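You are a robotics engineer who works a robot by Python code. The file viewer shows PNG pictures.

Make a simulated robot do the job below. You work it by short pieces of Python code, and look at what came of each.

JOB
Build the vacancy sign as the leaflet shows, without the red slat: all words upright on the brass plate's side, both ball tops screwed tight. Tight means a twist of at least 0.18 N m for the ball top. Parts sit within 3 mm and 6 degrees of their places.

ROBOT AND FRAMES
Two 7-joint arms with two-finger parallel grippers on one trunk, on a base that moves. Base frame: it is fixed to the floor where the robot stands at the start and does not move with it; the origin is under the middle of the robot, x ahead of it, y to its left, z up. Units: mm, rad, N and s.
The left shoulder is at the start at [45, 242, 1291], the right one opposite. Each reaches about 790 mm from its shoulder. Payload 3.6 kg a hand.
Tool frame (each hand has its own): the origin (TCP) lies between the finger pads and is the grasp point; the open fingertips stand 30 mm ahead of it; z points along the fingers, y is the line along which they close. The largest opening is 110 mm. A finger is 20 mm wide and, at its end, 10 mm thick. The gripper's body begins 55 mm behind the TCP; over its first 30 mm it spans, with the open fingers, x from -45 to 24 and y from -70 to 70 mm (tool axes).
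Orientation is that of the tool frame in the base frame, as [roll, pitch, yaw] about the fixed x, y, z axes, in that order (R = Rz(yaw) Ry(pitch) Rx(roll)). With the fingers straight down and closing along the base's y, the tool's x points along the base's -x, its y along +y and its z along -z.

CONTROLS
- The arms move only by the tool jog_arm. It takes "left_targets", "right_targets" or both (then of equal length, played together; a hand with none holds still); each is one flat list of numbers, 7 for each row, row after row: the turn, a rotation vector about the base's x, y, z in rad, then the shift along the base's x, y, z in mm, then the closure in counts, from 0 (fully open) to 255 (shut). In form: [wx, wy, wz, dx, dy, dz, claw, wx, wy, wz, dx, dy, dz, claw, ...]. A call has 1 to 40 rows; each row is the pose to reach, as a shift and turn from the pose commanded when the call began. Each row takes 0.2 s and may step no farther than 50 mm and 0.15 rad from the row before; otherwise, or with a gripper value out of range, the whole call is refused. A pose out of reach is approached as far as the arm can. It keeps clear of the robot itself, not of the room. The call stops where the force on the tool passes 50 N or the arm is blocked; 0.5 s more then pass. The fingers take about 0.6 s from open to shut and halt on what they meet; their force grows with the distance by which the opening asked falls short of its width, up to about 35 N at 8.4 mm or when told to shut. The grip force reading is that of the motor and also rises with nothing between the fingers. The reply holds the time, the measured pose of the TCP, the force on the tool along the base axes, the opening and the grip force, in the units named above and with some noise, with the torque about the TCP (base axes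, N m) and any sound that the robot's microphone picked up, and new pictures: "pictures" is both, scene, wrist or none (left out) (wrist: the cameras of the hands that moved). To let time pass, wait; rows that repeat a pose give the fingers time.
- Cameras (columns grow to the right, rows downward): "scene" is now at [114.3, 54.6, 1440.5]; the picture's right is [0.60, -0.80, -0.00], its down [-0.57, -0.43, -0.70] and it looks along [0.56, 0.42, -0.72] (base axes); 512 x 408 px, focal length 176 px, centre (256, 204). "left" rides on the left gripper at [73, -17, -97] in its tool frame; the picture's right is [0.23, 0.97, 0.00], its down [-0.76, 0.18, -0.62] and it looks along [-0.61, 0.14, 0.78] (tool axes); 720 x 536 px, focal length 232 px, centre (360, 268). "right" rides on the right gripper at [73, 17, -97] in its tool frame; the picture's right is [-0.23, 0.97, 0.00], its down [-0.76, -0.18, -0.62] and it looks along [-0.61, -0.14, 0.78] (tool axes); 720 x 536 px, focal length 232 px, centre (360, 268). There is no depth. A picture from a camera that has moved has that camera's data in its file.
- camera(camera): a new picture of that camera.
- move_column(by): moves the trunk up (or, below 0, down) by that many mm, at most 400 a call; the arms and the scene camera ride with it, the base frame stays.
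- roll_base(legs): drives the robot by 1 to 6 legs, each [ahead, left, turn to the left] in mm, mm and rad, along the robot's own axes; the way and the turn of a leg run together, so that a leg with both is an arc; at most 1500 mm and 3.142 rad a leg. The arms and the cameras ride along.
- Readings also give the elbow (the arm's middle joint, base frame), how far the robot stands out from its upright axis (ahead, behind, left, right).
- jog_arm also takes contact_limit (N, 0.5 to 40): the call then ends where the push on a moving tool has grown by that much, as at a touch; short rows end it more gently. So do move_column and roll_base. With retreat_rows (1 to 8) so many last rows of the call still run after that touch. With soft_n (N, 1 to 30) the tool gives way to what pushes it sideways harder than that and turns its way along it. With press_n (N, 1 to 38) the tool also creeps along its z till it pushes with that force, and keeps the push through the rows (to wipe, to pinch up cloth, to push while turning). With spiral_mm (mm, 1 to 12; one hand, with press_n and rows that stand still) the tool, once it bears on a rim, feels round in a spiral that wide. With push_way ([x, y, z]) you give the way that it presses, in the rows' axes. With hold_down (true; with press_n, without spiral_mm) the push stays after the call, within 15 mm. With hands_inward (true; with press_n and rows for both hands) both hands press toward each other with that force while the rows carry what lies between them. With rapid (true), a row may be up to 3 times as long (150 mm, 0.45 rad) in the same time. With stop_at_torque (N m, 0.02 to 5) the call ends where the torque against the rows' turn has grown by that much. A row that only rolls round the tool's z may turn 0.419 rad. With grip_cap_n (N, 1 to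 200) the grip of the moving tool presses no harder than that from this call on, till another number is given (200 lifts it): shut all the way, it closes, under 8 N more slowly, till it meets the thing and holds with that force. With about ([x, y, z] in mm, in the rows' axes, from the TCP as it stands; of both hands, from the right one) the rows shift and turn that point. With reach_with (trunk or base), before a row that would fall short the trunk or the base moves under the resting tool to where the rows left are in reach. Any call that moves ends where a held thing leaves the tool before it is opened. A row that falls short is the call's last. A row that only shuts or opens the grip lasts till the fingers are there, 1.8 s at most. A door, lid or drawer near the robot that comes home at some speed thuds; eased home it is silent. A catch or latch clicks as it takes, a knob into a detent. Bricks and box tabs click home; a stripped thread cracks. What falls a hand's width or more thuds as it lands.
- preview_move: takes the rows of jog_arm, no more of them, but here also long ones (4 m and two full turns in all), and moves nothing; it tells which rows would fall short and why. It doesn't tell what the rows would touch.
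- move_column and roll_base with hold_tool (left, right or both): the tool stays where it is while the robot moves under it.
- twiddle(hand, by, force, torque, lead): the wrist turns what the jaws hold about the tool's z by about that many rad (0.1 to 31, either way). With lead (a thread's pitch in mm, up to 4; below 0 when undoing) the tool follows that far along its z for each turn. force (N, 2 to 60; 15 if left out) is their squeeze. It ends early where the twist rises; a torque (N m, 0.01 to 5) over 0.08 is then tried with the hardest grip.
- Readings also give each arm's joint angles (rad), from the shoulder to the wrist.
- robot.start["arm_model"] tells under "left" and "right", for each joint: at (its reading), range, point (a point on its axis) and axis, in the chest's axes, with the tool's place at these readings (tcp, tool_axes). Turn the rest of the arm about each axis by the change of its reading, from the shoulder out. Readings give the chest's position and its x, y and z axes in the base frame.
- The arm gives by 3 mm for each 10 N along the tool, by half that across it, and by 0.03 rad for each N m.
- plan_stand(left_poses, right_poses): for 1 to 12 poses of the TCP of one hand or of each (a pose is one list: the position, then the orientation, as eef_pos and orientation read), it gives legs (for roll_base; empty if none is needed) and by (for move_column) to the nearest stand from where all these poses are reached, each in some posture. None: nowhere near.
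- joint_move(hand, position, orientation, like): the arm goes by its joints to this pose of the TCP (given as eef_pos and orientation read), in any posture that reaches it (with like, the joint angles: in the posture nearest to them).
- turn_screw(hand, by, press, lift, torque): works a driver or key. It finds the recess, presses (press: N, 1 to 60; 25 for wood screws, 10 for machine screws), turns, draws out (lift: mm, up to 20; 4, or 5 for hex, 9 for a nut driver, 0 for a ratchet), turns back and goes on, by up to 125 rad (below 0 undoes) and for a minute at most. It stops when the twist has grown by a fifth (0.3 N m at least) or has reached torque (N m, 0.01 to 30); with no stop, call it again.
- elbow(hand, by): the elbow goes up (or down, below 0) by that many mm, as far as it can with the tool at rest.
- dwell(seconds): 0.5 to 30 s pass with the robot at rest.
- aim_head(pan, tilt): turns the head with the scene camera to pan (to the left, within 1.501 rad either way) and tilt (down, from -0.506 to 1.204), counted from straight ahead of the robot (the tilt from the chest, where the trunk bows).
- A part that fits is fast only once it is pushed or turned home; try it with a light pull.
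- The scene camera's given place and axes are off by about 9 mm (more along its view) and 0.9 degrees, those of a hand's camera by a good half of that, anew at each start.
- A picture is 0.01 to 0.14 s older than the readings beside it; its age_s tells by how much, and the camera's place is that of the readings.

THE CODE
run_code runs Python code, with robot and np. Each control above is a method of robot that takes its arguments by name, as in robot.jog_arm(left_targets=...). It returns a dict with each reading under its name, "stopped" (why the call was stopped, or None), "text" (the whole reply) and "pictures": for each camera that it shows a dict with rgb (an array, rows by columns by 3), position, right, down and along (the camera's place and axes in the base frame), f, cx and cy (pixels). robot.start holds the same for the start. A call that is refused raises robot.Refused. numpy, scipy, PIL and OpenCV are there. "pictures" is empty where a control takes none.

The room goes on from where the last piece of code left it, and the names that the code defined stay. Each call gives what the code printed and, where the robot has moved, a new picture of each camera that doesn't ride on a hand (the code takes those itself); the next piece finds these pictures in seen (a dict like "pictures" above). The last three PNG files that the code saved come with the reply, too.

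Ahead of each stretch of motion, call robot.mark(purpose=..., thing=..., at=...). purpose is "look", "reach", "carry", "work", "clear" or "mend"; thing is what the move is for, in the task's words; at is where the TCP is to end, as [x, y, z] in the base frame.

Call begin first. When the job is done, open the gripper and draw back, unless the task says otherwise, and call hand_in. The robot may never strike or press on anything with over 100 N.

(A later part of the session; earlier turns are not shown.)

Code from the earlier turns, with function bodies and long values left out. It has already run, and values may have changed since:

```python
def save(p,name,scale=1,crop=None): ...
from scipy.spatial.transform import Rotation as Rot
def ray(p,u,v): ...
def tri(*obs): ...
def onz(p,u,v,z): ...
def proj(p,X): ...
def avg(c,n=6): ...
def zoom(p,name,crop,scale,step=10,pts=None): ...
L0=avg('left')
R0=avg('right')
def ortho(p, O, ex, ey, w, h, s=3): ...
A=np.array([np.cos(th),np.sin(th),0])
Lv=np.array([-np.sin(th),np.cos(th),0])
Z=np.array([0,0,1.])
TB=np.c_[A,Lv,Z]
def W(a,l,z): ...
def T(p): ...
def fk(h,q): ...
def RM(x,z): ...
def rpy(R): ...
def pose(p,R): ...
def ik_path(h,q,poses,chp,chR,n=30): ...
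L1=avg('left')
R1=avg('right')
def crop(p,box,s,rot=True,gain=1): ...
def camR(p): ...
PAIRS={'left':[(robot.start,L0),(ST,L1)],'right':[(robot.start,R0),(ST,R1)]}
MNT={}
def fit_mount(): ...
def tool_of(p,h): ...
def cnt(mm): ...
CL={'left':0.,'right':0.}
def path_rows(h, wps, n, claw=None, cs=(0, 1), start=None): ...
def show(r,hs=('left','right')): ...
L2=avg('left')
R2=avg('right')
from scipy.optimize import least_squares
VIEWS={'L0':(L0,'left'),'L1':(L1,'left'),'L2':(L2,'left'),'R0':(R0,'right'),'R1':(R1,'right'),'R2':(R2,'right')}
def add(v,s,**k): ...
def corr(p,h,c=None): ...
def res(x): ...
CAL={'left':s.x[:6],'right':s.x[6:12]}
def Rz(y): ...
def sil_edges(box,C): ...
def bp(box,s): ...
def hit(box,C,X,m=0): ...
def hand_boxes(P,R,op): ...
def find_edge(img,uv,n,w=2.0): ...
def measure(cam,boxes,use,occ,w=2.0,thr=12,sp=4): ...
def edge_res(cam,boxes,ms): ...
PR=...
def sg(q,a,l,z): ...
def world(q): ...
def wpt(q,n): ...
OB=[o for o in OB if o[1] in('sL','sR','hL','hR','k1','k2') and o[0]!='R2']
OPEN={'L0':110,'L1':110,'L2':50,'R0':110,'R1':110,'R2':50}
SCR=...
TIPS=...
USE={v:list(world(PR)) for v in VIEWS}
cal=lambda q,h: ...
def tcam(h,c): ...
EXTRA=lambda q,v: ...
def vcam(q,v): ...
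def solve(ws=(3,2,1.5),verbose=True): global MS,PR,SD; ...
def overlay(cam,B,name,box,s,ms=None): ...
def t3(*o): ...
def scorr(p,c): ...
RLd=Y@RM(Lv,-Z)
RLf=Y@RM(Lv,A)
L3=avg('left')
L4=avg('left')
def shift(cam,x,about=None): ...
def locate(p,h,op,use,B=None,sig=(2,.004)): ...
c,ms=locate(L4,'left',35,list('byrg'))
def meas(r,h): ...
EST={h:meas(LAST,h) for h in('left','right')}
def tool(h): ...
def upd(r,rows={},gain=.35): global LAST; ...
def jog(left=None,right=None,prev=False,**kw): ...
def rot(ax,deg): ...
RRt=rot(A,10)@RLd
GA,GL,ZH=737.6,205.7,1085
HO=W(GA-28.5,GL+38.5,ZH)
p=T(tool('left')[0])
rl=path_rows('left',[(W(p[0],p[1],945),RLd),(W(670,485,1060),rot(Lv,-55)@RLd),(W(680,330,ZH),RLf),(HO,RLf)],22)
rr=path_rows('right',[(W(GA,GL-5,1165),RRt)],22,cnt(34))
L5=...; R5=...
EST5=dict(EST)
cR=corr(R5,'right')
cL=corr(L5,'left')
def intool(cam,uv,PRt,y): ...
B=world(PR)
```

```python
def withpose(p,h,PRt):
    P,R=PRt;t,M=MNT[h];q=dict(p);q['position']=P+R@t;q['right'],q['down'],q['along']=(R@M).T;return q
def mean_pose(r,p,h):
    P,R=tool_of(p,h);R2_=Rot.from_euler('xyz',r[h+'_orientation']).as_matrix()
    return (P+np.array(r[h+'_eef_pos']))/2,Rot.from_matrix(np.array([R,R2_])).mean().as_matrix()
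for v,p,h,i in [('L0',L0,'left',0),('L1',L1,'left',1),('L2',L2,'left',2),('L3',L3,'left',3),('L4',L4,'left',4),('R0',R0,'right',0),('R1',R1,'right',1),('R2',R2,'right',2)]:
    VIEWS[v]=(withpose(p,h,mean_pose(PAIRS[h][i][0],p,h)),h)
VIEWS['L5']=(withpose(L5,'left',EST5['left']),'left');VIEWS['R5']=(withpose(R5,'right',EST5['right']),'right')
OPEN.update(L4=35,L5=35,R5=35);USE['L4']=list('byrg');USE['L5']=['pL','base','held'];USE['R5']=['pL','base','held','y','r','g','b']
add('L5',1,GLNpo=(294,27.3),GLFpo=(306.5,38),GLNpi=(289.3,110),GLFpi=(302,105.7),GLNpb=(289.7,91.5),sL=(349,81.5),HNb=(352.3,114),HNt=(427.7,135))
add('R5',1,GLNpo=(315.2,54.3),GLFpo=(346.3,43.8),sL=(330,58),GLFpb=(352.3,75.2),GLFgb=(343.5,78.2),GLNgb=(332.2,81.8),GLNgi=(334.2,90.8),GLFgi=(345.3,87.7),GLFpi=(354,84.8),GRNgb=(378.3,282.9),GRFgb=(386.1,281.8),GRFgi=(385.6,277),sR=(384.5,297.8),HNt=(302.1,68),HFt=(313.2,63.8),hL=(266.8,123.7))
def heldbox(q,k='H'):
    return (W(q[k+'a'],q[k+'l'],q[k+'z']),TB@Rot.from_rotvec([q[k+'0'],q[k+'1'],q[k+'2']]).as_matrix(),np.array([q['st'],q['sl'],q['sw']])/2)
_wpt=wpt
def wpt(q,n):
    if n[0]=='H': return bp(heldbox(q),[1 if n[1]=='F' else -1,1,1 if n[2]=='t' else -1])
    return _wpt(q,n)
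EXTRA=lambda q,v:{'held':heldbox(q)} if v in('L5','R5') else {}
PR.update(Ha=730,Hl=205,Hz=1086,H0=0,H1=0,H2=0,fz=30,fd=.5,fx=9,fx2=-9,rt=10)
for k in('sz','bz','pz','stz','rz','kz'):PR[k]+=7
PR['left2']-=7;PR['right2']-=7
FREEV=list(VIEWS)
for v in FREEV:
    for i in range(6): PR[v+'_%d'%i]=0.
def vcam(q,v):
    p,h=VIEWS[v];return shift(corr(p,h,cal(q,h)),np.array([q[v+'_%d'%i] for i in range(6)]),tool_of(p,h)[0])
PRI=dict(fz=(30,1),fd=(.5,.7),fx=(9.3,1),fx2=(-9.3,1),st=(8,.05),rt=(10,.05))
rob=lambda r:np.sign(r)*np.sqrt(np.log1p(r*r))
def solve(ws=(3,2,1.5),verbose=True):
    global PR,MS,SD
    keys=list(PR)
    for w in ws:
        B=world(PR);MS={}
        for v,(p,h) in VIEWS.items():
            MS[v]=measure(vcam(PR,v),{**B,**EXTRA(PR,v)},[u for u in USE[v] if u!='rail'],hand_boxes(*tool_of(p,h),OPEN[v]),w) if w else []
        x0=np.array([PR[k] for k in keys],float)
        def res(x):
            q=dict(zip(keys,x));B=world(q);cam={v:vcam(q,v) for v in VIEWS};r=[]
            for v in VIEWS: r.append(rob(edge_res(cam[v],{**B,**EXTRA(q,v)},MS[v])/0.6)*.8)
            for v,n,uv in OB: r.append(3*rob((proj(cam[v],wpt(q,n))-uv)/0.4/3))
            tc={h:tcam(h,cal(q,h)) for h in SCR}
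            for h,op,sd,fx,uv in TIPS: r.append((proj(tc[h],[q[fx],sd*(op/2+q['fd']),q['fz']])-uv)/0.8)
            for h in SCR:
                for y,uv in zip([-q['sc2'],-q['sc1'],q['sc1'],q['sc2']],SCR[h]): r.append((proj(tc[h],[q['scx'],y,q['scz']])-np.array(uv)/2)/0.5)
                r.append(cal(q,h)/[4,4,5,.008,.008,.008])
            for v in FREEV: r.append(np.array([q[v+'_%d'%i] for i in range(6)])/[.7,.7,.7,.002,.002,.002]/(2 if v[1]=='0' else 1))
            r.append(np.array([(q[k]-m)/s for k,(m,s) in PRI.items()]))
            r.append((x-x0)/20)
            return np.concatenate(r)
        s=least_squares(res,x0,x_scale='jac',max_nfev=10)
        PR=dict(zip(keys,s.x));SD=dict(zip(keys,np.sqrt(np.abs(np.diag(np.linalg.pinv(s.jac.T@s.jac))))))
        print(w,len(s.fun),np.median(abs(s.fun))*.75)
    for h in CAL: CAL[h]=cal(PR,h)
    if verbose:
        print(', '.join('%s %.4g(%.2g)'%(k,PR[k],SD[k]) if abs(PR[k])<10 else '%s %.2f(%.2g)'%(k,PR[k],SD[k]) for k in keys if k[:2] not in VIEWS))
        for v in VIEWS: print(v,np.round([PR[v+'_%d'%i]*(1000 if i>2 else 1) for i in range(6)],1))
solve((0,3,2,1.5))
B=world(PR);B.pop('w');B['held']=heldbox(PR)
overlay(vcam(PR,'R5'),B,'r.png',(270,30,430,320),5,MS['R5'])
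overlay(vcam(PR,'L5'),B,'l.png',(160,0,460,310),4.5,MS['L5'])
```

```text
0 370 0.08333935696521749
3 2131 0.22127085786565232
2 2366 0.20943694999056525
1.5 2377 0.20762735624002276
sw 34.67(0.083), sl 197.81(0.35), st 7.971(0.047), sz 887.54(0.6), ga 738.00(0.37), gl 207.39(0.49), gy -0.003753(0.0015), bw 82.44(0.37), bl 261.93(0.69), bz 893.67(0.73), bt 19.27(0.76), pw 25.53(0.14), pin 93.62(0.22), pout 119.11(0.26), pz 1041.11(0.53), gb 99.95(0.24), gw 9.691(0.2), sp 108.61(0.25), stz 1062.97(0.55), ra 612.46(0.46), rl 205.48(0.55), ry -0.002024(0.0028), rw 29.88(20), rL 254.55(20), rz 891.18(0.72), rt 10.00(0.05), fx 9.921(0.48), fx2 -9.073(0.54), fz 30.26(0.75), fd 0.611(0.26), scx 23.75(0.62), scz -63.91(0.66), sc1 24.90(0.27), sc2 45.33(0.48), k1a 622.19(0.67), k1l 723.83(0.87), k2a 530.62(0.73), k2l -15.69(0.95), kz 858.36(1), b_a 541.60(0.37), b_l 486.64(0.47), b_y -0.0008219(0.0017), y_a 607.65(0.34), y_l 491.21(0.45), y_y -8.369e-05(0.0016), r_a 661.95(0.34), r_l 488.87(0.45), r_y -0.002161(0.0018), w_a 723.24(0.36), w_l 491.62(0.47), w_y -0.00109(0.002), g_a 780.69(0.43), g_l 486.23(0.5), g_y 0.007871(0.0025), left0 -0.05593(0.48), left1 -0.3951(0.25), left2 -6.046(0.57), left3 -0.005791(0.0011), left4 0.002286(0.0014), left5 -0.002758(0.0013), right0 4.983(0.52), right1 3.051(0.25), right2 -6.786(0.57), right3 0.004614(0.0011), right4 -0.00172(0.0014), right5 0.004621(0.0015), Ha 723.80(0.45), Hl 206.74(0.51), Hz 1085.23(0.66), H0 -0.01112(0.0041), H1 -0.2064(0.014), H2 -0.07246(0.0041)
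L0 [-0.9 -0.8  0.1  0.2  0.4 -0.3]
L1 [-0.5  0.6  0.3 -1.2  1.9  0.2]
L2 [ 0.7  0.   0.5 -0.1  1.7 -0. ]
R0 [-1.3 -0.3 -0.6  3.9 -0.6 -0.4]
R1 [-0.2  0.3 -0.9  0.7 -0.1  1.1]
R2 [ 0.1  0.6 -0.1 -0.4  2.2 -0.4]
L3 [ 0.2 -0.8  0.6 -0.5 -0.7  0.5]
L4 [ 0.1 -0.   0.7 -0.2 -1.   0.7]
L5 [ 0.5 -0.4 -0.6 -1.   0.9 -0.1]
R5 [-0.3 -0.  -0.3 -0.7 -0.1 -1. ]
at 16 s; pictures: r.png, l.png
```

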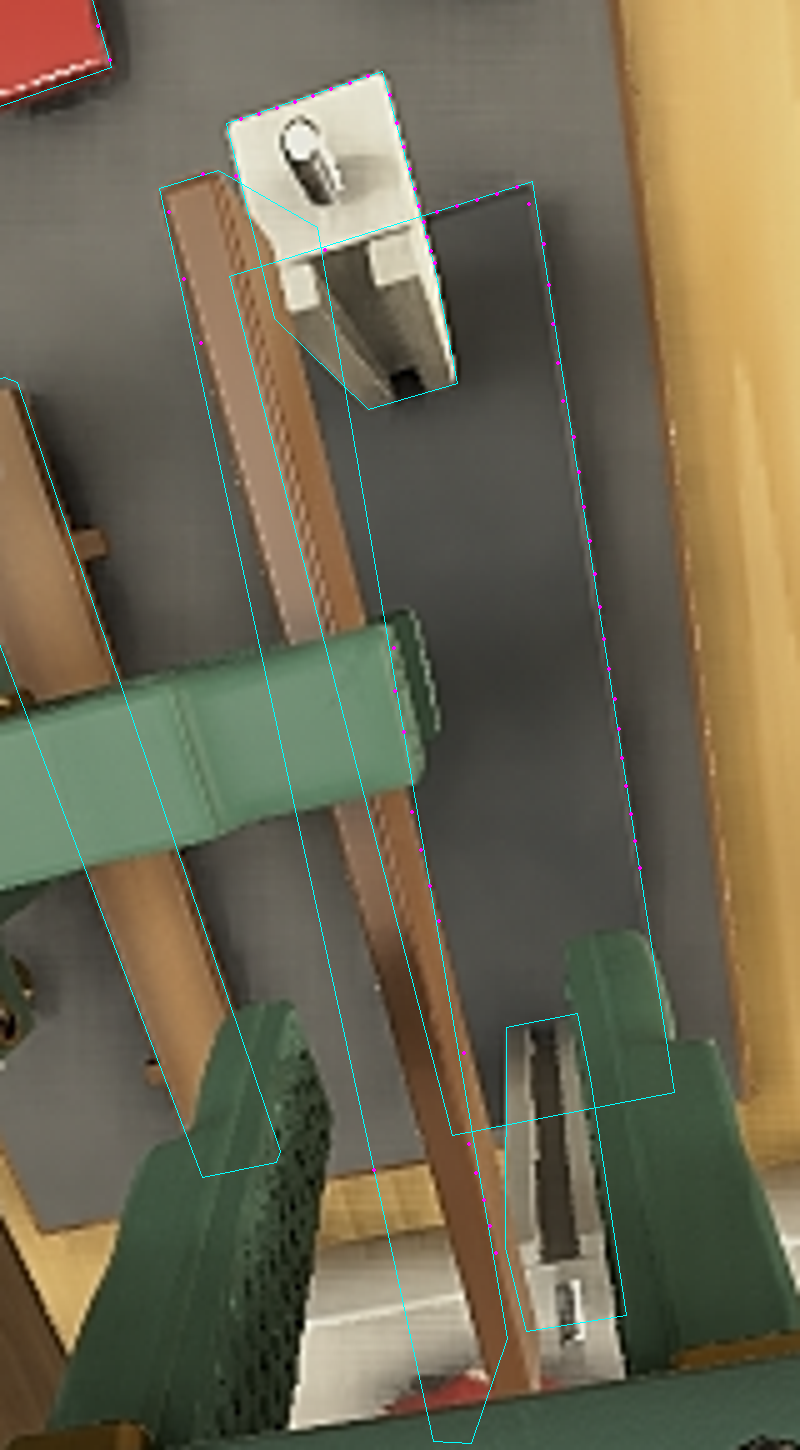

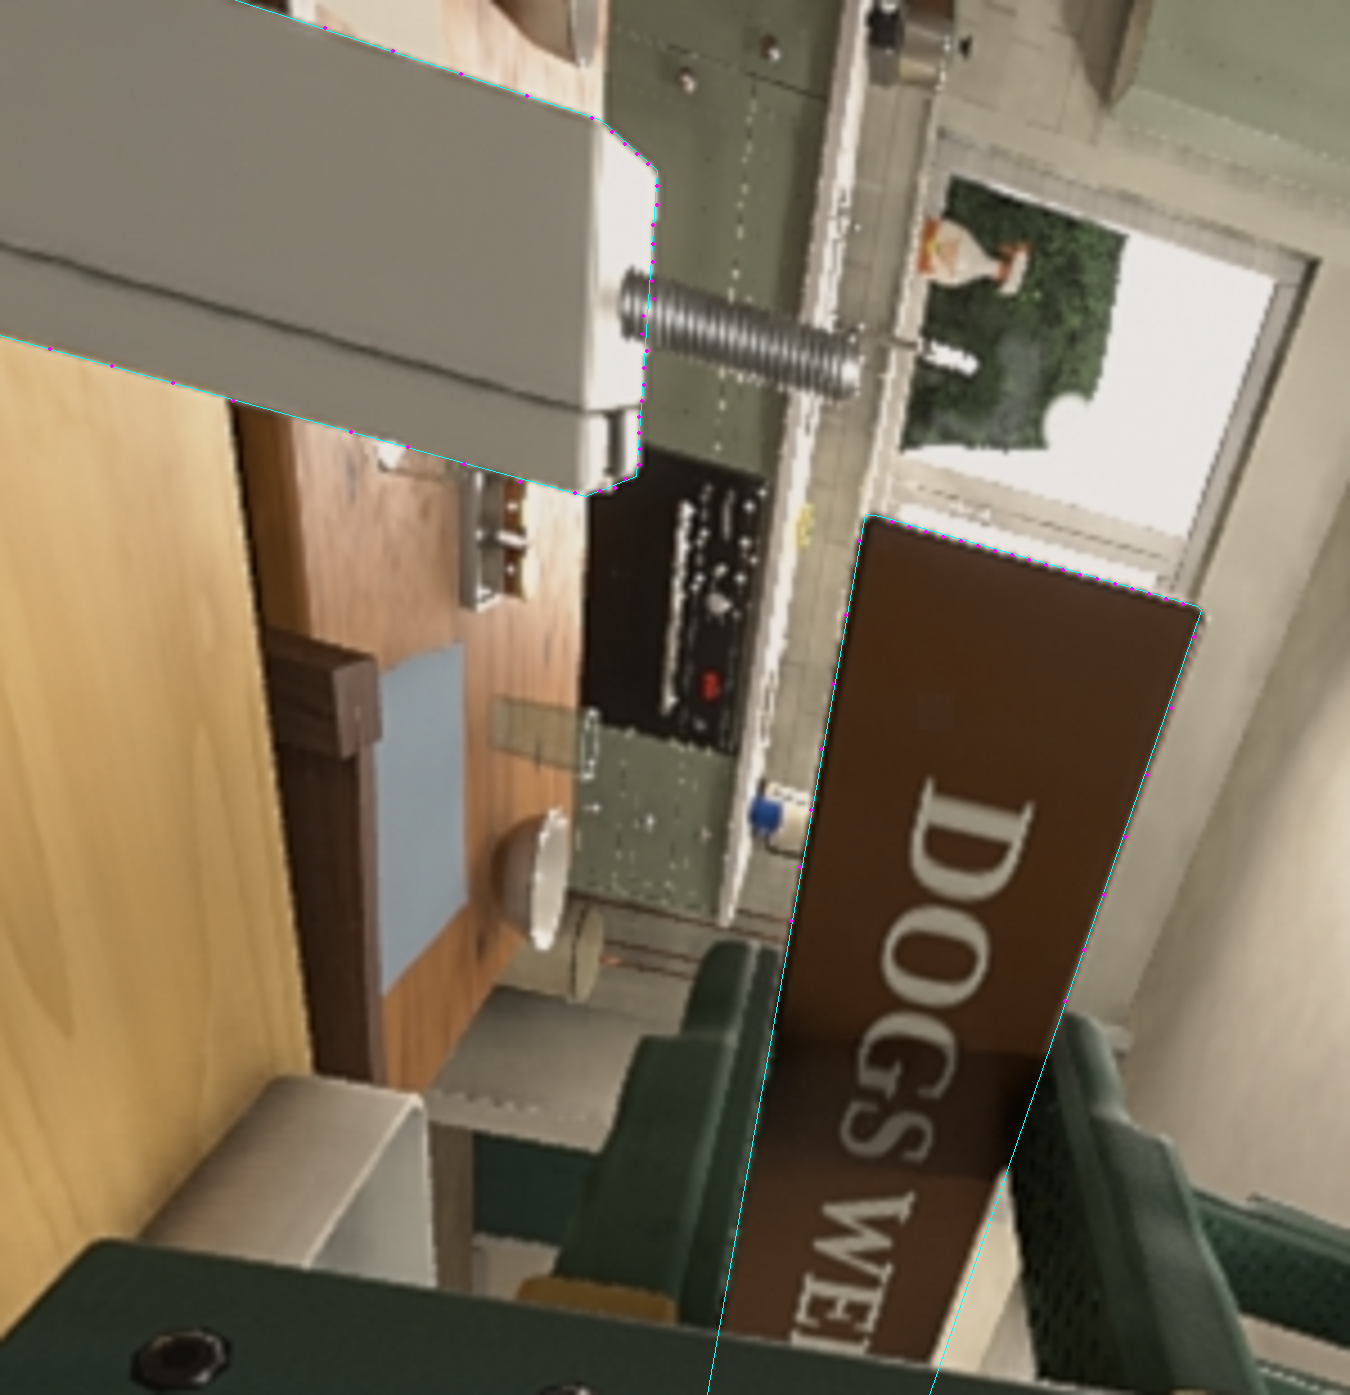

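```python
PR.update(Ha=728.3,Hl=206.7,Hz=1085.3,H0=0,H1=0,H2=-0.002)
PRI.update(H0=(0,.01),H1=(0,.01),H2=(-.002,.01))
solve((3,2,1.5))
B=world(PR);B.pop('w');B['held']=heldbox(PR)
overlay(vcam(PR,'R5'),B,'r.png',(270,30,430,320),5,MS['R5'])
```

```text
3 2519 0.24480933945861516
2 2451 0.22522890572346957
1.5 2412 0.20952816733084234
sw 34.62(0.083), sl 197.46(0.35), st 7.964(0.047), sz 888.09(0.6), ga 738.17(0.37), gl 207.01(0.48), gy -0.002071(0.0014), bw 82.86(0.38), bl 262.56(0.7), bz 892.65(0.77), bt 18.03(0.81), pw 25.59(0.14), pin 93.85(0.22), pout 119.45(0.26), pz 1041.08(0.53), gb 100.22(0.24), gw 9.715(0.2), sp 108.89(0.25), stz 1063.13(0.55), ra 612.50(0.46), rl 205.03(0.54), ry -0.001517(0.0028), rw 29.88(20), rL 254.55(20), rz 891.18(0.72), rt 10.00(0.05), fx 9.784(0.48), fx2 -9.248(0.54), fz 29.97(0.75), fd 0.6741(0.26), scx 23.65(0.62), scz -64.39(0.66), sc1 24.94(0.27), sc2 45.41(0.48), k1a 622.31(0.67), k1l 724.07(0.87), k2a 530.30(0.73), k2l -15.62(0.96), kz 858.76(1), b_a 541.60(0.37), b_l 487.03(0.46), b_y -0.001581(0.0017), y_a 607.60(0.34), y_l 491.52(0.45), y_y -0.000993(0.0016), r_a 661.93(0.34), r_l 489.12(0.45), r_y -0.002535(0.0018), w_a 723.21(0.36), w_l 491.80(0.47), w_y -0.001748(0.002), g_a 780.66(0.42), g_l 486.33(0.49), g_y 0.006251(0.0025), left0 -0.08575(0.48), left1 -0.3878(0.25), left2 -6.61(0.57), left3 -0.006014(0.0011), left4 0.002593(0.0014), left5 -0.001965(0.0012), right0 5.039(0.52), right1 3.011(0.25), right2 -7.328(0.58), right3 0.004284(0.0011), right4 -0.002255(0.0014), right5 0.003706(0.0014), Ha 727.67(0.39), Hl 206.89(0.52), Hz 1084.93(0.64), H0 -0.005164(0.0036), H1 0.00544(0.0051), H2 0.0008103(0.0021)
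L0 [-0.9 -0.6  0.1  0.1  0.8  0.1]
L1 [-0.3  0.6  0.2 -0.8  1.6  0.3]
L2 [ 0.7 -0.   0.5 -0.   1.6 -0.2]
R0 [-1.3 -0.7 -0.7  4.8  1.  -1.5]
R1 [-0.3  0.3 -0.9  0.4  0.5 -0.3]
R2 [ 0.2  0.7 -0.2 -1.1  2.   0.6]
L3 [ 0.1 -0.8  0.6 -0.5 -0.7  0.3]
L4 [ 0.1 -0.   0.7 -0.4 -1.1  0.5]
L5 [ 0.2 -0.6 -0.5 -1.   0.8  0.7]
R5 [-0.2  0.1 -0.3 -1.6 -0.1  0.2]
at 16 s; pictures: r.png
```

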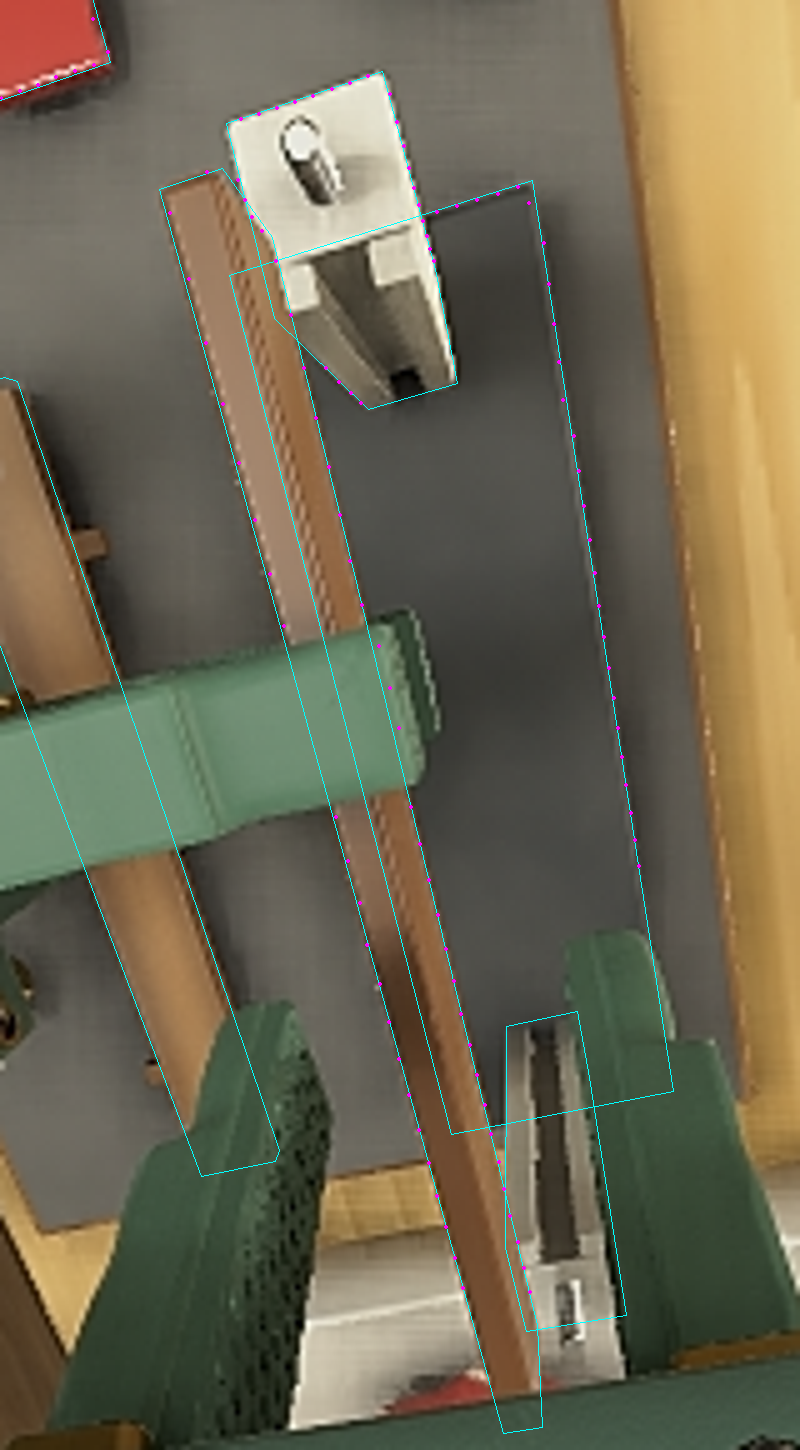

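```python
GA,GL=738.1,207.0
Y=Rz(-0.002);RLd=Y@RM(Lv,-Z);RLf=Y@RM(Lv,A);RRt=rot(A,10)@RLd
def hold(rows,claw=None,n=1):
    x=np.array(rows[-1]).copy()
    if claw is not None:x[6]=claw
    return np.r_[rows,[x]*n]
gR=W(GA,GL-5,ZH+23.5)
rl=path_rows('left',[(tool('left')[0]+W(GA-PR['Ha'],0,0),None)],4)
rr=path_rows('right',[(gR,RRt)],6,cnt(20),(.3,1))
robot.mark(purpose="reach",thing="brown slat",at=gR.tolist())
r=jog(hold(rl,None,3),hold(rr,255))
L6=avg('left');R6=avg('right');save(L6,'l.png',1.5);save(R6,'r.png',1.5)
```

```text
left est [ 719.5  244.4 1085.2] meas-pred [-0.2  1.2 -0.5] [-2. -0.  1.] F [ 1.2  0.2 -0.2] M [ 0.03  0.1  -0.04] open 35.0 grip 35.0 q [ 0.75 -0.06 -1.3   1.54 -0.4  -1.63  0.3 ] elb [ 451.  521. 1056.]
  right est [ 737.8  201.9 1108.9] meas-pred [-0.9 -0.2  1.1] [0. 1. 2.] F [-0.4 -0.5 -0.2] M [ 0.04 -0.05  0.08] open 6.7 grip 35.2 q [ 1.76  0.51 -1.74  1.44 -1.82  1.6  -1.14] elb [ 538.  -43. 1320.]
t 18.7 stopped None
at 19 s; pictures: scene, l.png, r.png
```

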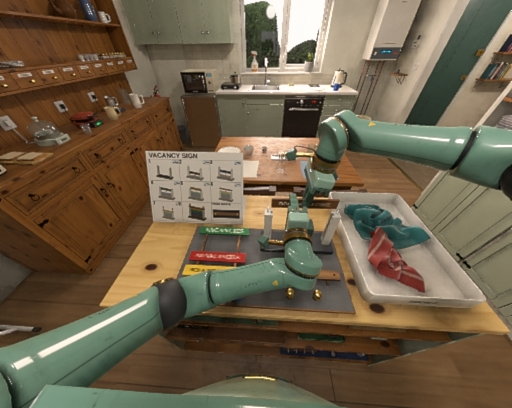

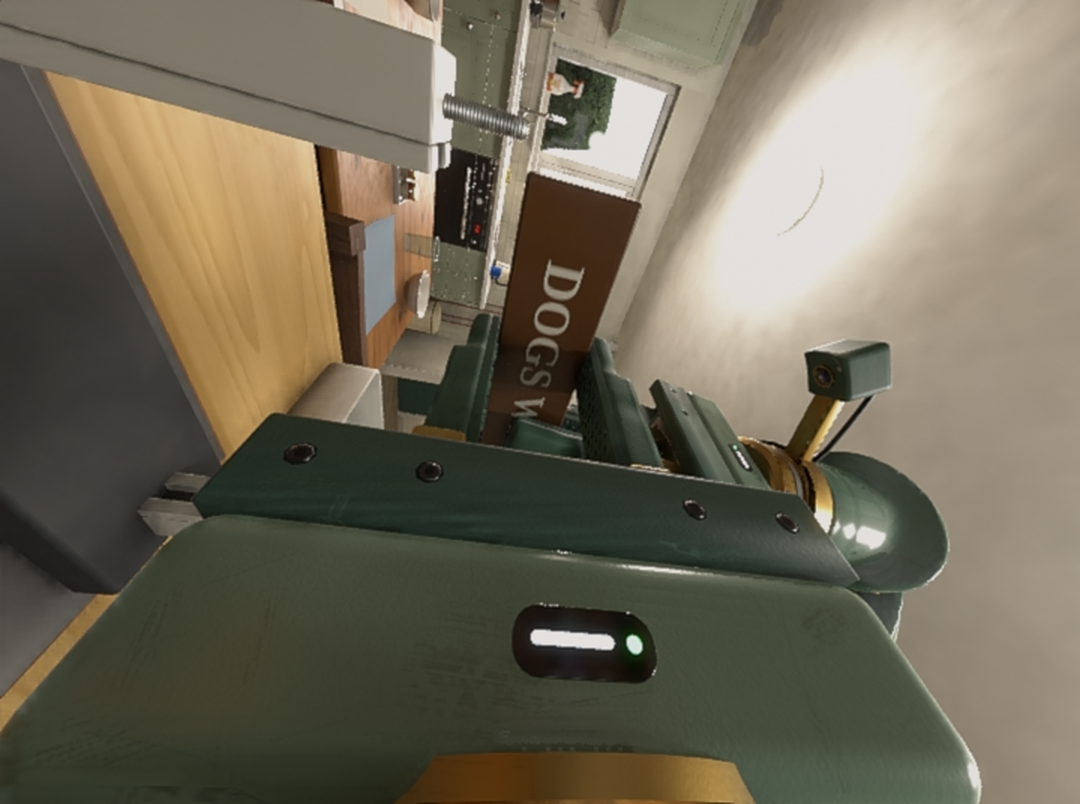

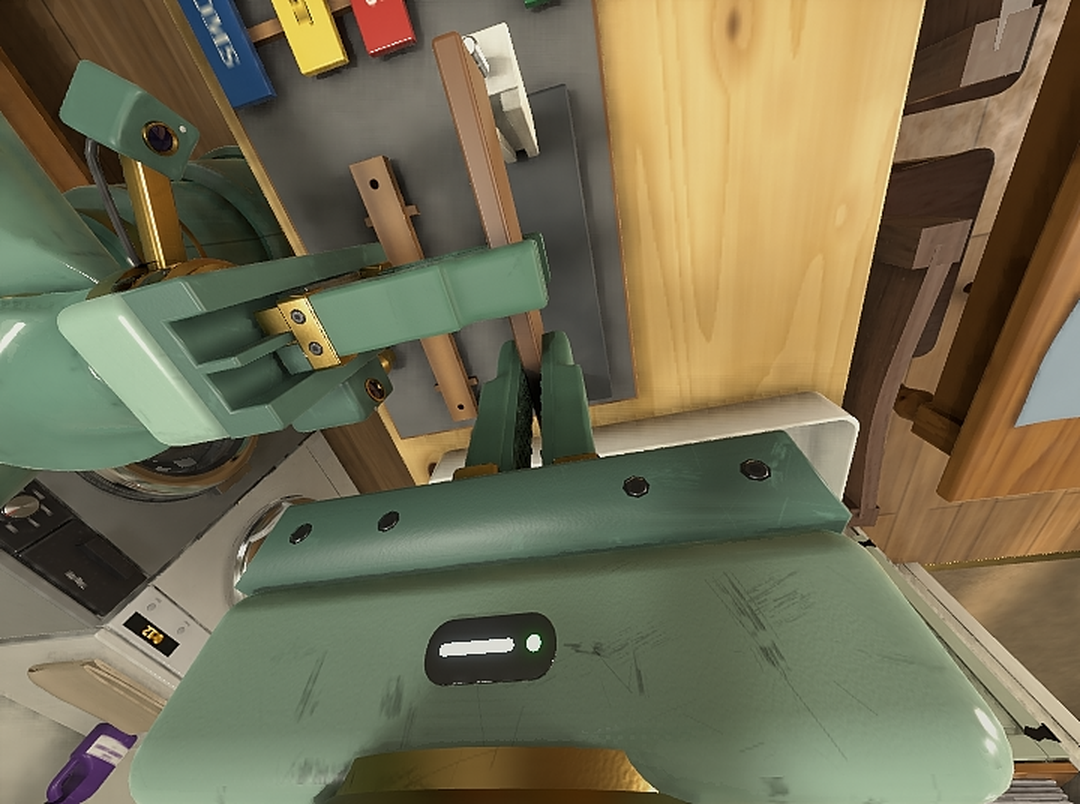

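```python
def row(d=(0,0,0),c=255,w=(0,0,0)): return [*W(*w),*W(*d),c]
def release_rows(dn,back=35):
    o=cnt(46)
    rl=[row(c=o),row((-10,0,0),o),row((-25,0,0),o),row((-back,0,0),o),row((-back,0,0),o),row((-back,0,0),o)]
    rr=[row(),row(),row(),row(np.array(dn)*.3),row(np.array(dn)*.75),row(dn)]
    return rl,rr
robot.mark(purpose="carry",thing="brown slat",at=(gR-23*Z).tolist())
r=jog(*release_rows((0,0,-23)))
def views():
    return withpose(avg('left',4),'left',EST['left']),withpose(avg('right',4),'right',EST['right'])
L7,R7=views()
PR['st']=7.;PRI['st']=(7,.05)
def lips(q):
    B={};Rg=TB@Rz(q['gy']);zc=(q['pz']+q['bz'])/2;hz=q['pz']-q['bz']
    for n,s in(('L',1),('R',-1)):
        B['c'+n]=(sg(q,0,s*(q['gb']+q['pout'])/2,zc),Rg,np.array([q['pw'],q['pout']-q['gb'],hz])/2)
        for m,t in(('N',-1),('F',1)): B[m+n]=(sg(q,t*(q['gw']+q['pw'])/4,s*(q['gb']+q['pin'])/2,zc),Rg,np.array([(q['pw']-q['gw'])/2,q['gb']-q['pin'],hz])/2)
    return B
def rel(Lp,Rp,c0,dims=(7,197.6,34.7),useR=('pL','base','held','r'),opL=46,opR=7):
    vs=[(Lp,'left',opL,['pL','held']),(Rp,'right',opR,list(useR))];B0=world(PR)
    for k in GONE:B0.pop(k)
    def mk(x):
        B=dict(B0);B['held']=(W(*c0)+TB@x[:3],TB@Rot.from_rotvec(x[3:6]).as_matrix()@Rz(PR['gy']),np.array(dims)/2)
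        return B,[shift(corr(p,h),x[6+6*i:12+6*i],tool_of(p,h)[0]) for i,(p,h,_,_) in enumerate(vs)]
    occ=hand_boxes(*tool_of(Lp,'left'),opL)+hand_boxes(*tool_of(Rp,'right'),opR)
    x=np.zeros(18);sig=np.r_[[1.5]*3,[.006]*3,[.8]*3,[.003]*3,[.8]*3,[.003]*3]
    for w in(4,3,2,1.5):
        B,cs=mk(x);ms=[measure(c,B,v[3],occ,w,sp=2) for c,v in zip(cs,vs)]
        def f(x):
            B,cs=mk(x);return np.r_[rob(edge_res(cs[0],B,ms[0])/.6),rob(edge_res(cs[1],B,ms[1])/.6),x/sig]
        s=least_squares(f,x,x_scale='jac');x=s.x
    B,cs=mk(x);sd=np.sqrt(np.diag(np.linalg.inv(s.jac.T@s.jac)))
    c=T(B['held'][0]);print('held',c.round(2),'off',(c[:2]-[PR['ga'],PR['gl']]).round(2),'rot',(x[3:6]*1000).round(1),'sd',sd[:3].round(2),(sd[3:6]*1000).round(1),'cams',x[6:9].round(1),x[12:15].round(1),(x[15:18]*1000).round(1))
    Bo={**lips(PR),'held':B['held']}
    u=proj(cs[0],sg(PR,0,100,1045)).astype(int);overlay(cs[0],Bo,'l.png',(u[0]-50,max(u[1]-50,0),u[0]+90,max(u[1]-50,0)+120),8,ms[0])
    overlay(cs[1],Bo,'r.png',(270,0,390,130),8,ms[1])
    return c,x[3:6]
GONE=['w']
c,w=rel(L7,R7,(738,207,1062))
```

```text
left est [ 684.3  244.2 1084.4] meas-pred [-0.5 -0.5 -2.2] [-1. -0.  1.] F [-1.5 -0.5 -0.4] M [0.01 0.03 0.01] open 45.9 grip 0.1 q [ 0.67 -0.05 -1.32  1.64 -0.43 -1.7   0.28] elb [ 435.  521. 1039.]
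  right est [ 737.6  201.9 1086.3] meas-pred [-0.5  0.   1.3] [-0.  3. -2.] F [ 0.3  0.5 -0.4] M [ 0.01 -0.01  0.04] open 6.7 grip 35.0 q [ 1.72  0.5  -1.75  1.43 -1.83  1.56 -1.13] elb [ 542.  -39. 1309.]
t 20.6 stopped None
held [ 738.83  207.9  1063.6 ] off [0.66 0.89] rot [-3.5  1.3  7. ] sd [0.25 0.09 0.25] [3.  3.7 2.2] cams [ 0.7  0.7 -0.7] [ 0.6  1.7 -0.7] [-5.1  1.   2.2]
at 21 s; pictures: scene, l.png, r.png
```

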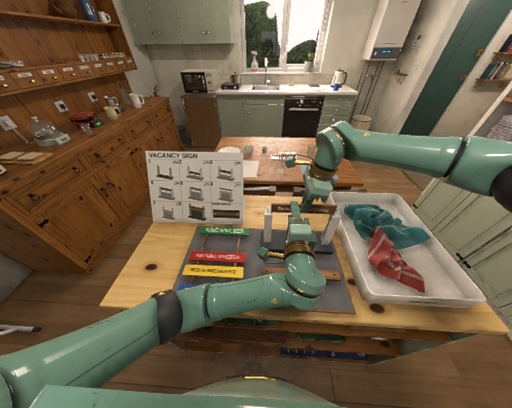

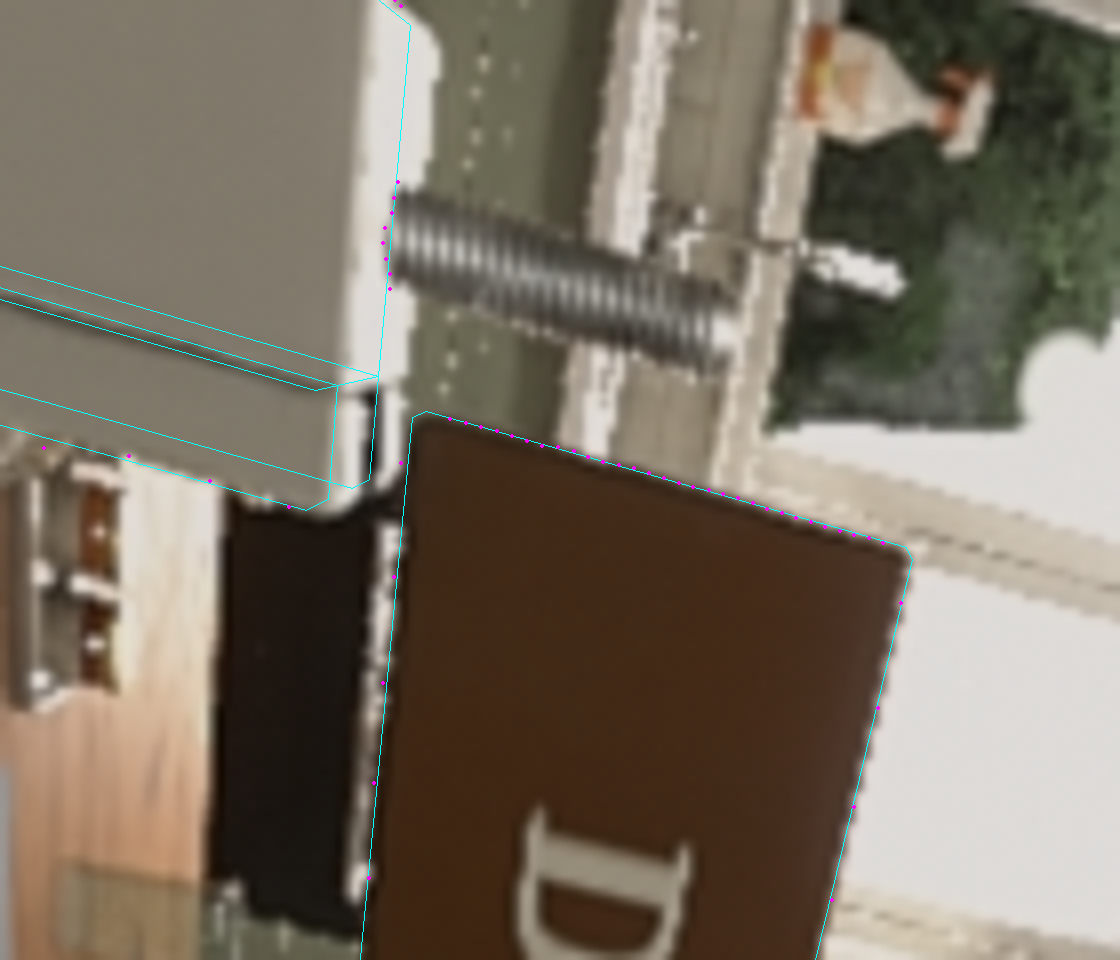

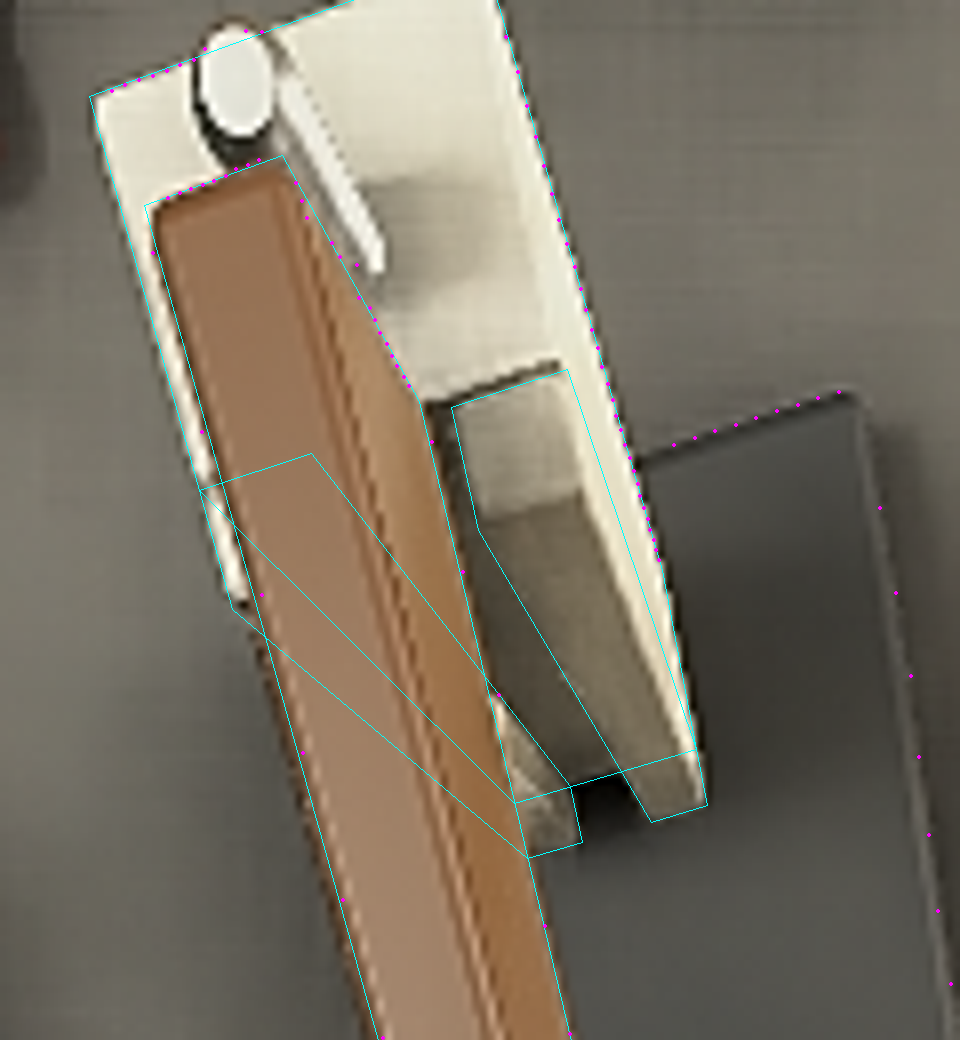

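```python
robot.mark(purpose="carry",thing="brown slat",at=W(GA,GL-5,934).tolist())
r=jog(right=[row((0,-.6,-1.5)),row((0,-.6,-4)),row((0,-.6,-7)),row((0,-.6,-11)),row((0,-.6,-16))],contact_limit=4)
L8,R8=views();save(L8,'l.png',1.5);save(R8,'r.png',1.5)
```

```text
left est [ 684.3  244.2 1084.4] meas-pred [-0.4 -0.5 -1.5] [-1. -0.  0.] F [-0.2  0.5  0.1] M [0.05 0.03 0.01] open 45.9 grip 0.1 q [ 0.67 -0.05 -1.32  1.64 -0.43 -1.7   0.28] elb [ 435.  521. 1039.]
  right est [ 737.2  201.4 1070.8] meas-pred [-1.1  0.   1.5] [0. 2. 1.] F [-0.3 -0.3 -0.5] M [-0.02 -0.07  0.  ] open 6.7 grip 35.0 q [ 1.69  0.51 -1.75  1.43 -1.84  1.53 -1.12] elb [ 539.  -42. 1299.]
t 22.1 stopped None
at 22 s; pictures: scene, l.png, r.png
```

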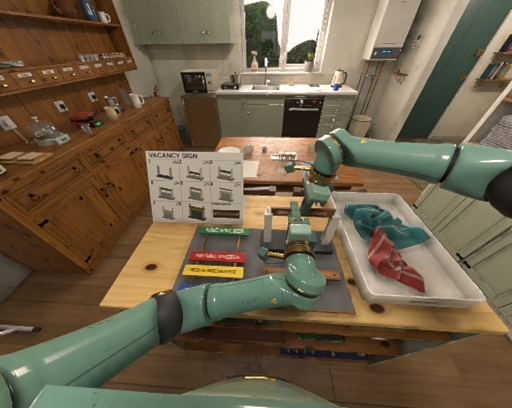

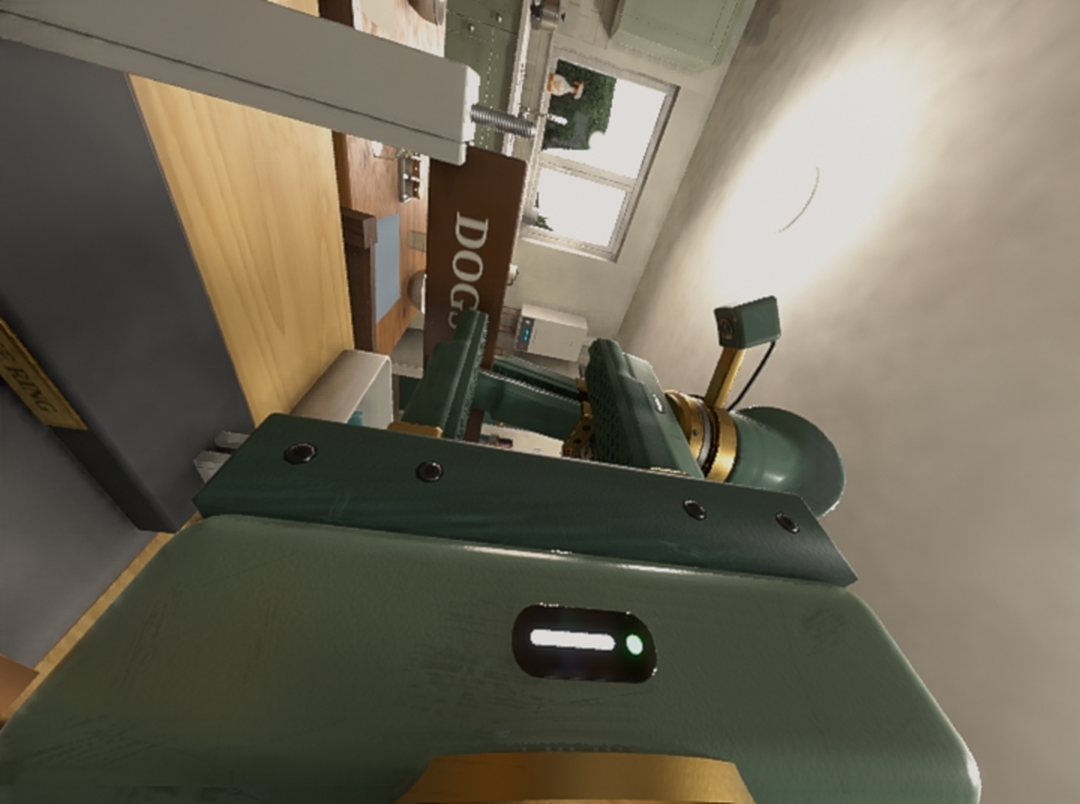

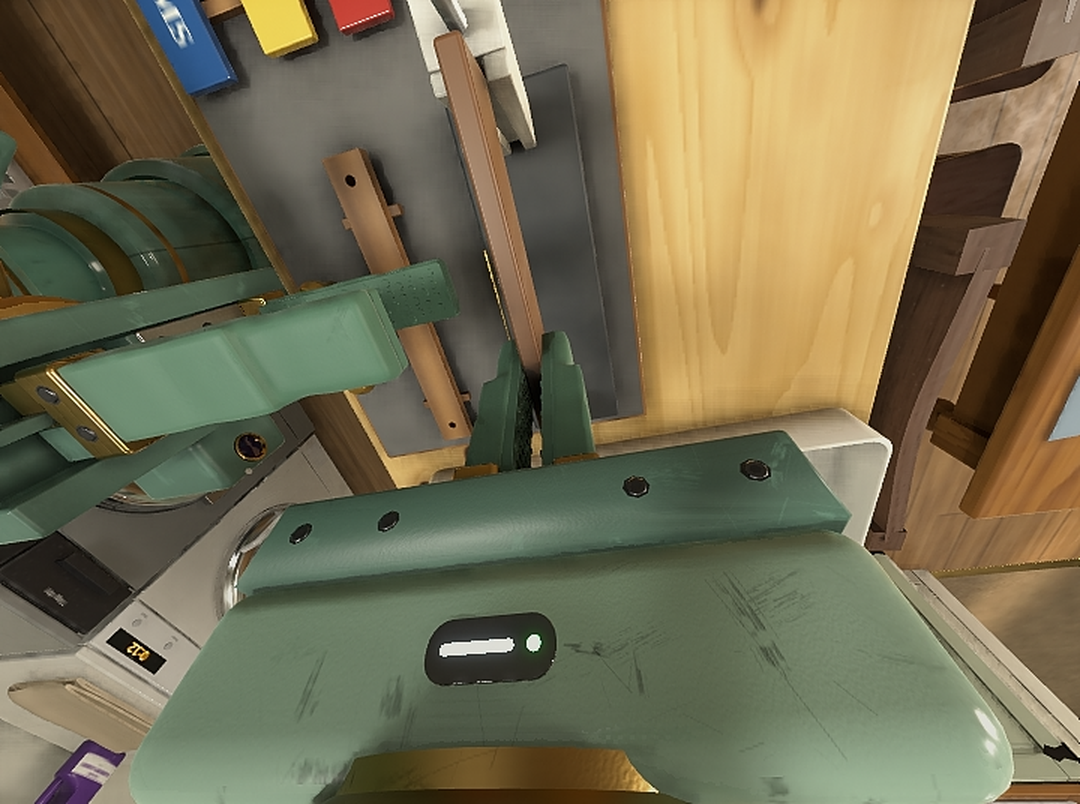

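```python
ENTRY=T(EST['right'][0]).copy()
def to_slat(k,n=20,op=45,zend=905):
    a,l=PR[k+'_a'],PR[k+'_l']+39
    return path_rows('left',[(W(665,330,1090),rot(Lv,-80)@RLd),(W((665+a)/2,480,1045),rot(Lv,-35)@RLd),(W(a,l,965),RLd),(W(a,l,zend),RLd)],n,cnt(op))
rl=to_slat('b',op=46)
rr=path_rows('right',[(W(GA-.5,ENTRY[1],940),None)],17)
rr=np.r_[[row()]*3,rr]
if jog(rl,rr,prev=True):
    robot.mark(purpose="carry",thing="brown slat",at=W(GA,GL-5,934).tolist())
    r=jog(rl,rr)
    L9,R9=views();save(L9,'l.png',1.5);save(R9,'r.png',1.5)
```

```text
every row is in reach
  left est [541.8 526.5 904.4] meas-pred [ 0.7  1.4 -1.8] [-6. -3. -3.] F [-1.2 -0.2  0.1] M [-0.02 -0.03  0.03] open 45.9 grip 0.1 q [ 0.48  0.72 -0.88  2.09  1.51 -2.13  0.15] elb [ 366.  760. 1070.]
  right est [737.5 201.6 939.9] meas-pred [-0.1  0.6 -0.4] [-0.  0.  1.] F [0.5 0.1 0.1] M [ 0.03 -0.03  0.03] open 6.7 grip 34.9 q [ 1.44  0.44 -1.79  1.28 -1.9   1.3  -1.1 ] elb [ 539.  -20. 1226.]
t 27.1 stopped None
at 27 s; pictures: scene, l.png, r.png
```

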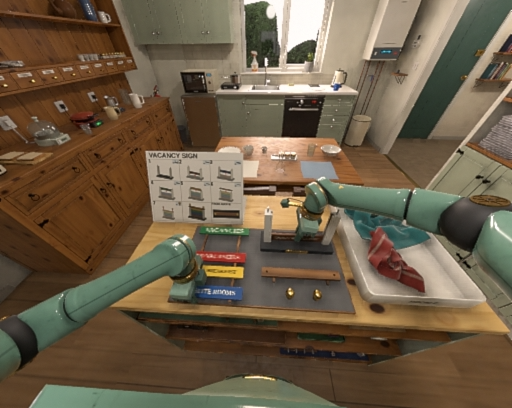

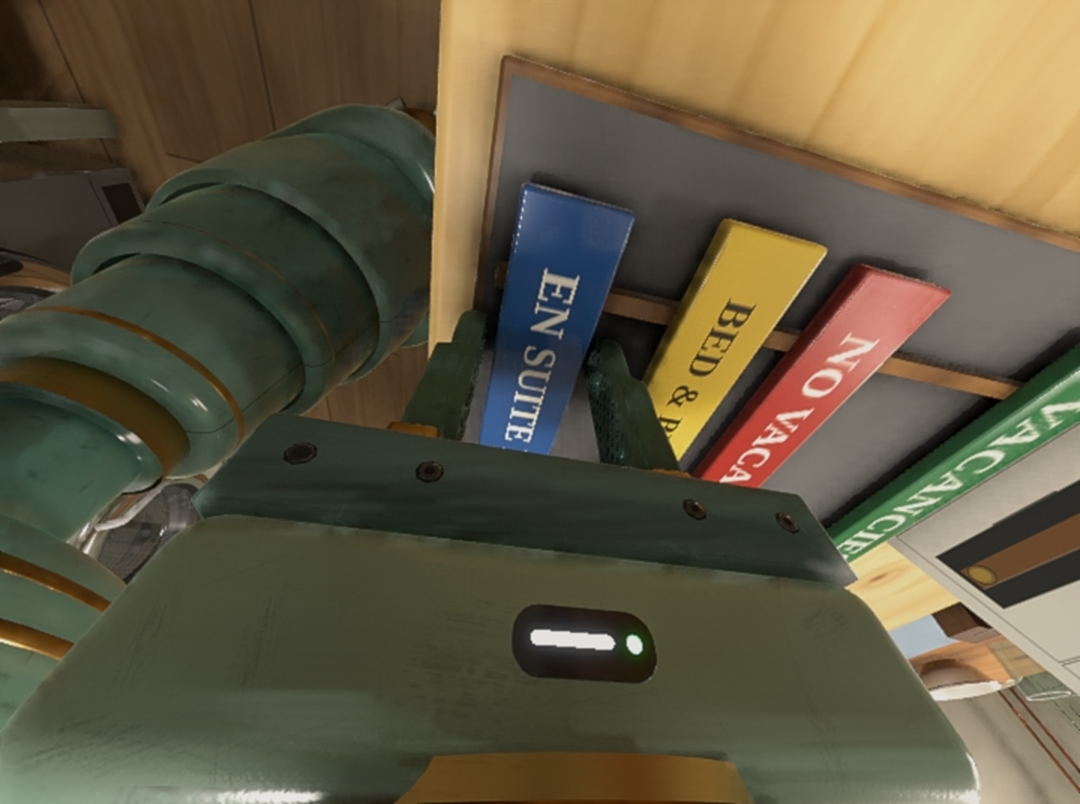

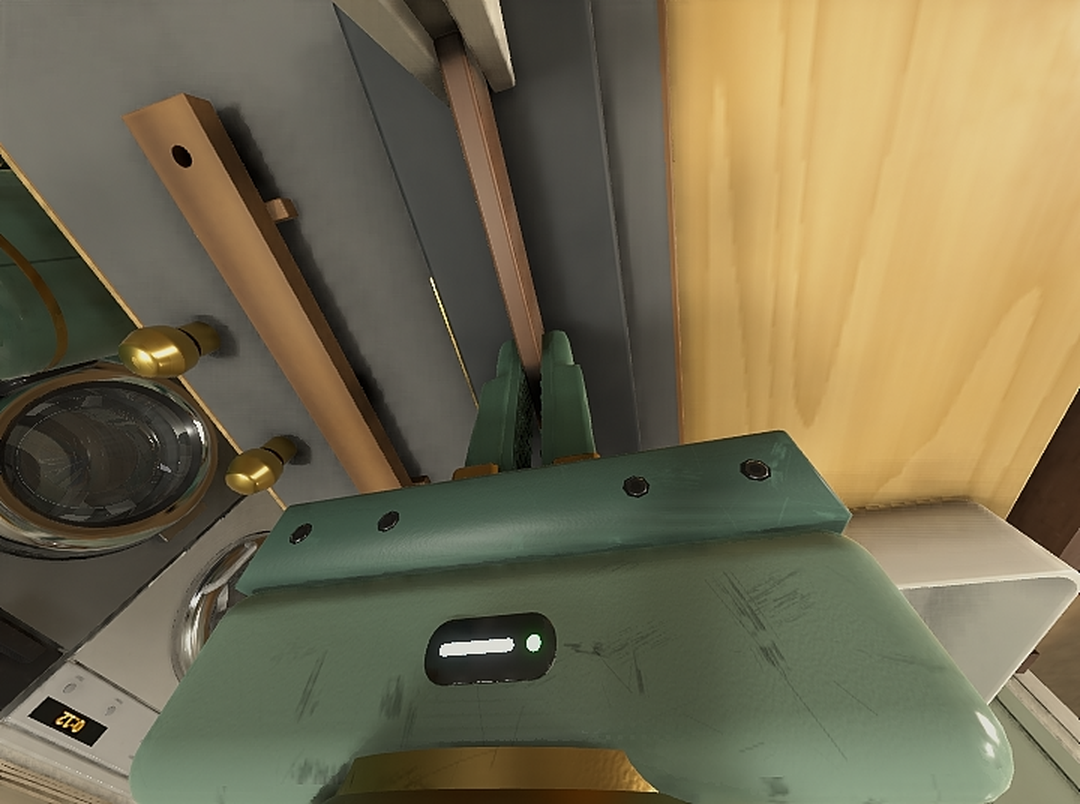

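```python
def seat(n=5,step=2.2):
    return jog(right=[row((0,0,-step*(i+1))) for i in range(n)],contact_limit=3)
r=seat()
SEAT=[T(EST['right'][0])]
if r['stopped'] or r['right_wrist_force'][2]>2:
    robot.mark(purpose="reach",thing="blue slat",at=EST['left'][0].tolist())
    r=jog([row(c=255)],[row(c=cnt(22))])
```

```text
left est [541.8 526.5 904.4] meas-pred [-1.1  1.2 -0.7] [-4. -4. -2.] F [-0.7 -0.6  0. ] M [ 0.02 -0.02 -0.03] open 45.9 grip 0.0 q [ 0.48  0.72 -0.88  2.09  1.51 -2.13  0.15] elb [ 366.  760. 1070.]
  right est [736.7 201.8 938. ] meas-pred [-0.8  0.2  9.2] [ 4. -0.  0.] F [-1.1  0.   1.6] M [0.03 0.04 0.  ] open 6.7 grip 35.3 q [ 1.44  0.44 -1.78  1.27 -1.9   1.29 -1.11] elb [ 540.  -22. 1226.]
t 28.3 stopped stopped in row 3 (right hand): the force on the tool changed by as much as was asked; the commanded pose now lies on the row's line, as far along as the tool got
  * stopped in row 3 (right hand): the force on the tool changed by as much as was asked; the commanded pose now lies on the row's line, as far along as the tool got
  left est [541.6 526.7 904. ] meas-pred [-0.8  0.4 -0.9] [-4. -2. -2.] F [-0.   0.5 -0.3] M [-0.01 -0.02  0.  ] open 34.6 grip 35.2 q [ 0.48  0.73 -0.88  2.09  1.51 -2.13  0.16] elb [ 366.  760. 1070.]
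  right est [736.6 201.6 938. ] meas-pred [-0.3 -0.7 -0.1] [-0.  0.  0.] F [-0.8 -0.6  0.2] M [ 0.01 -0.01 -0.02] open 21.7 grip 0.1 q [ 1.43  0.44 -1.78  1.27 -1.9   1.29 -1.11] elb [ 542.  -20. 1225.]
t 28.9 stopped None
  * left_mean force: [-0.37, -0.04, 0.02]
  * right_mean force: [0.06, -0.12, 0.5]
at 29 s; pictures: scene
```

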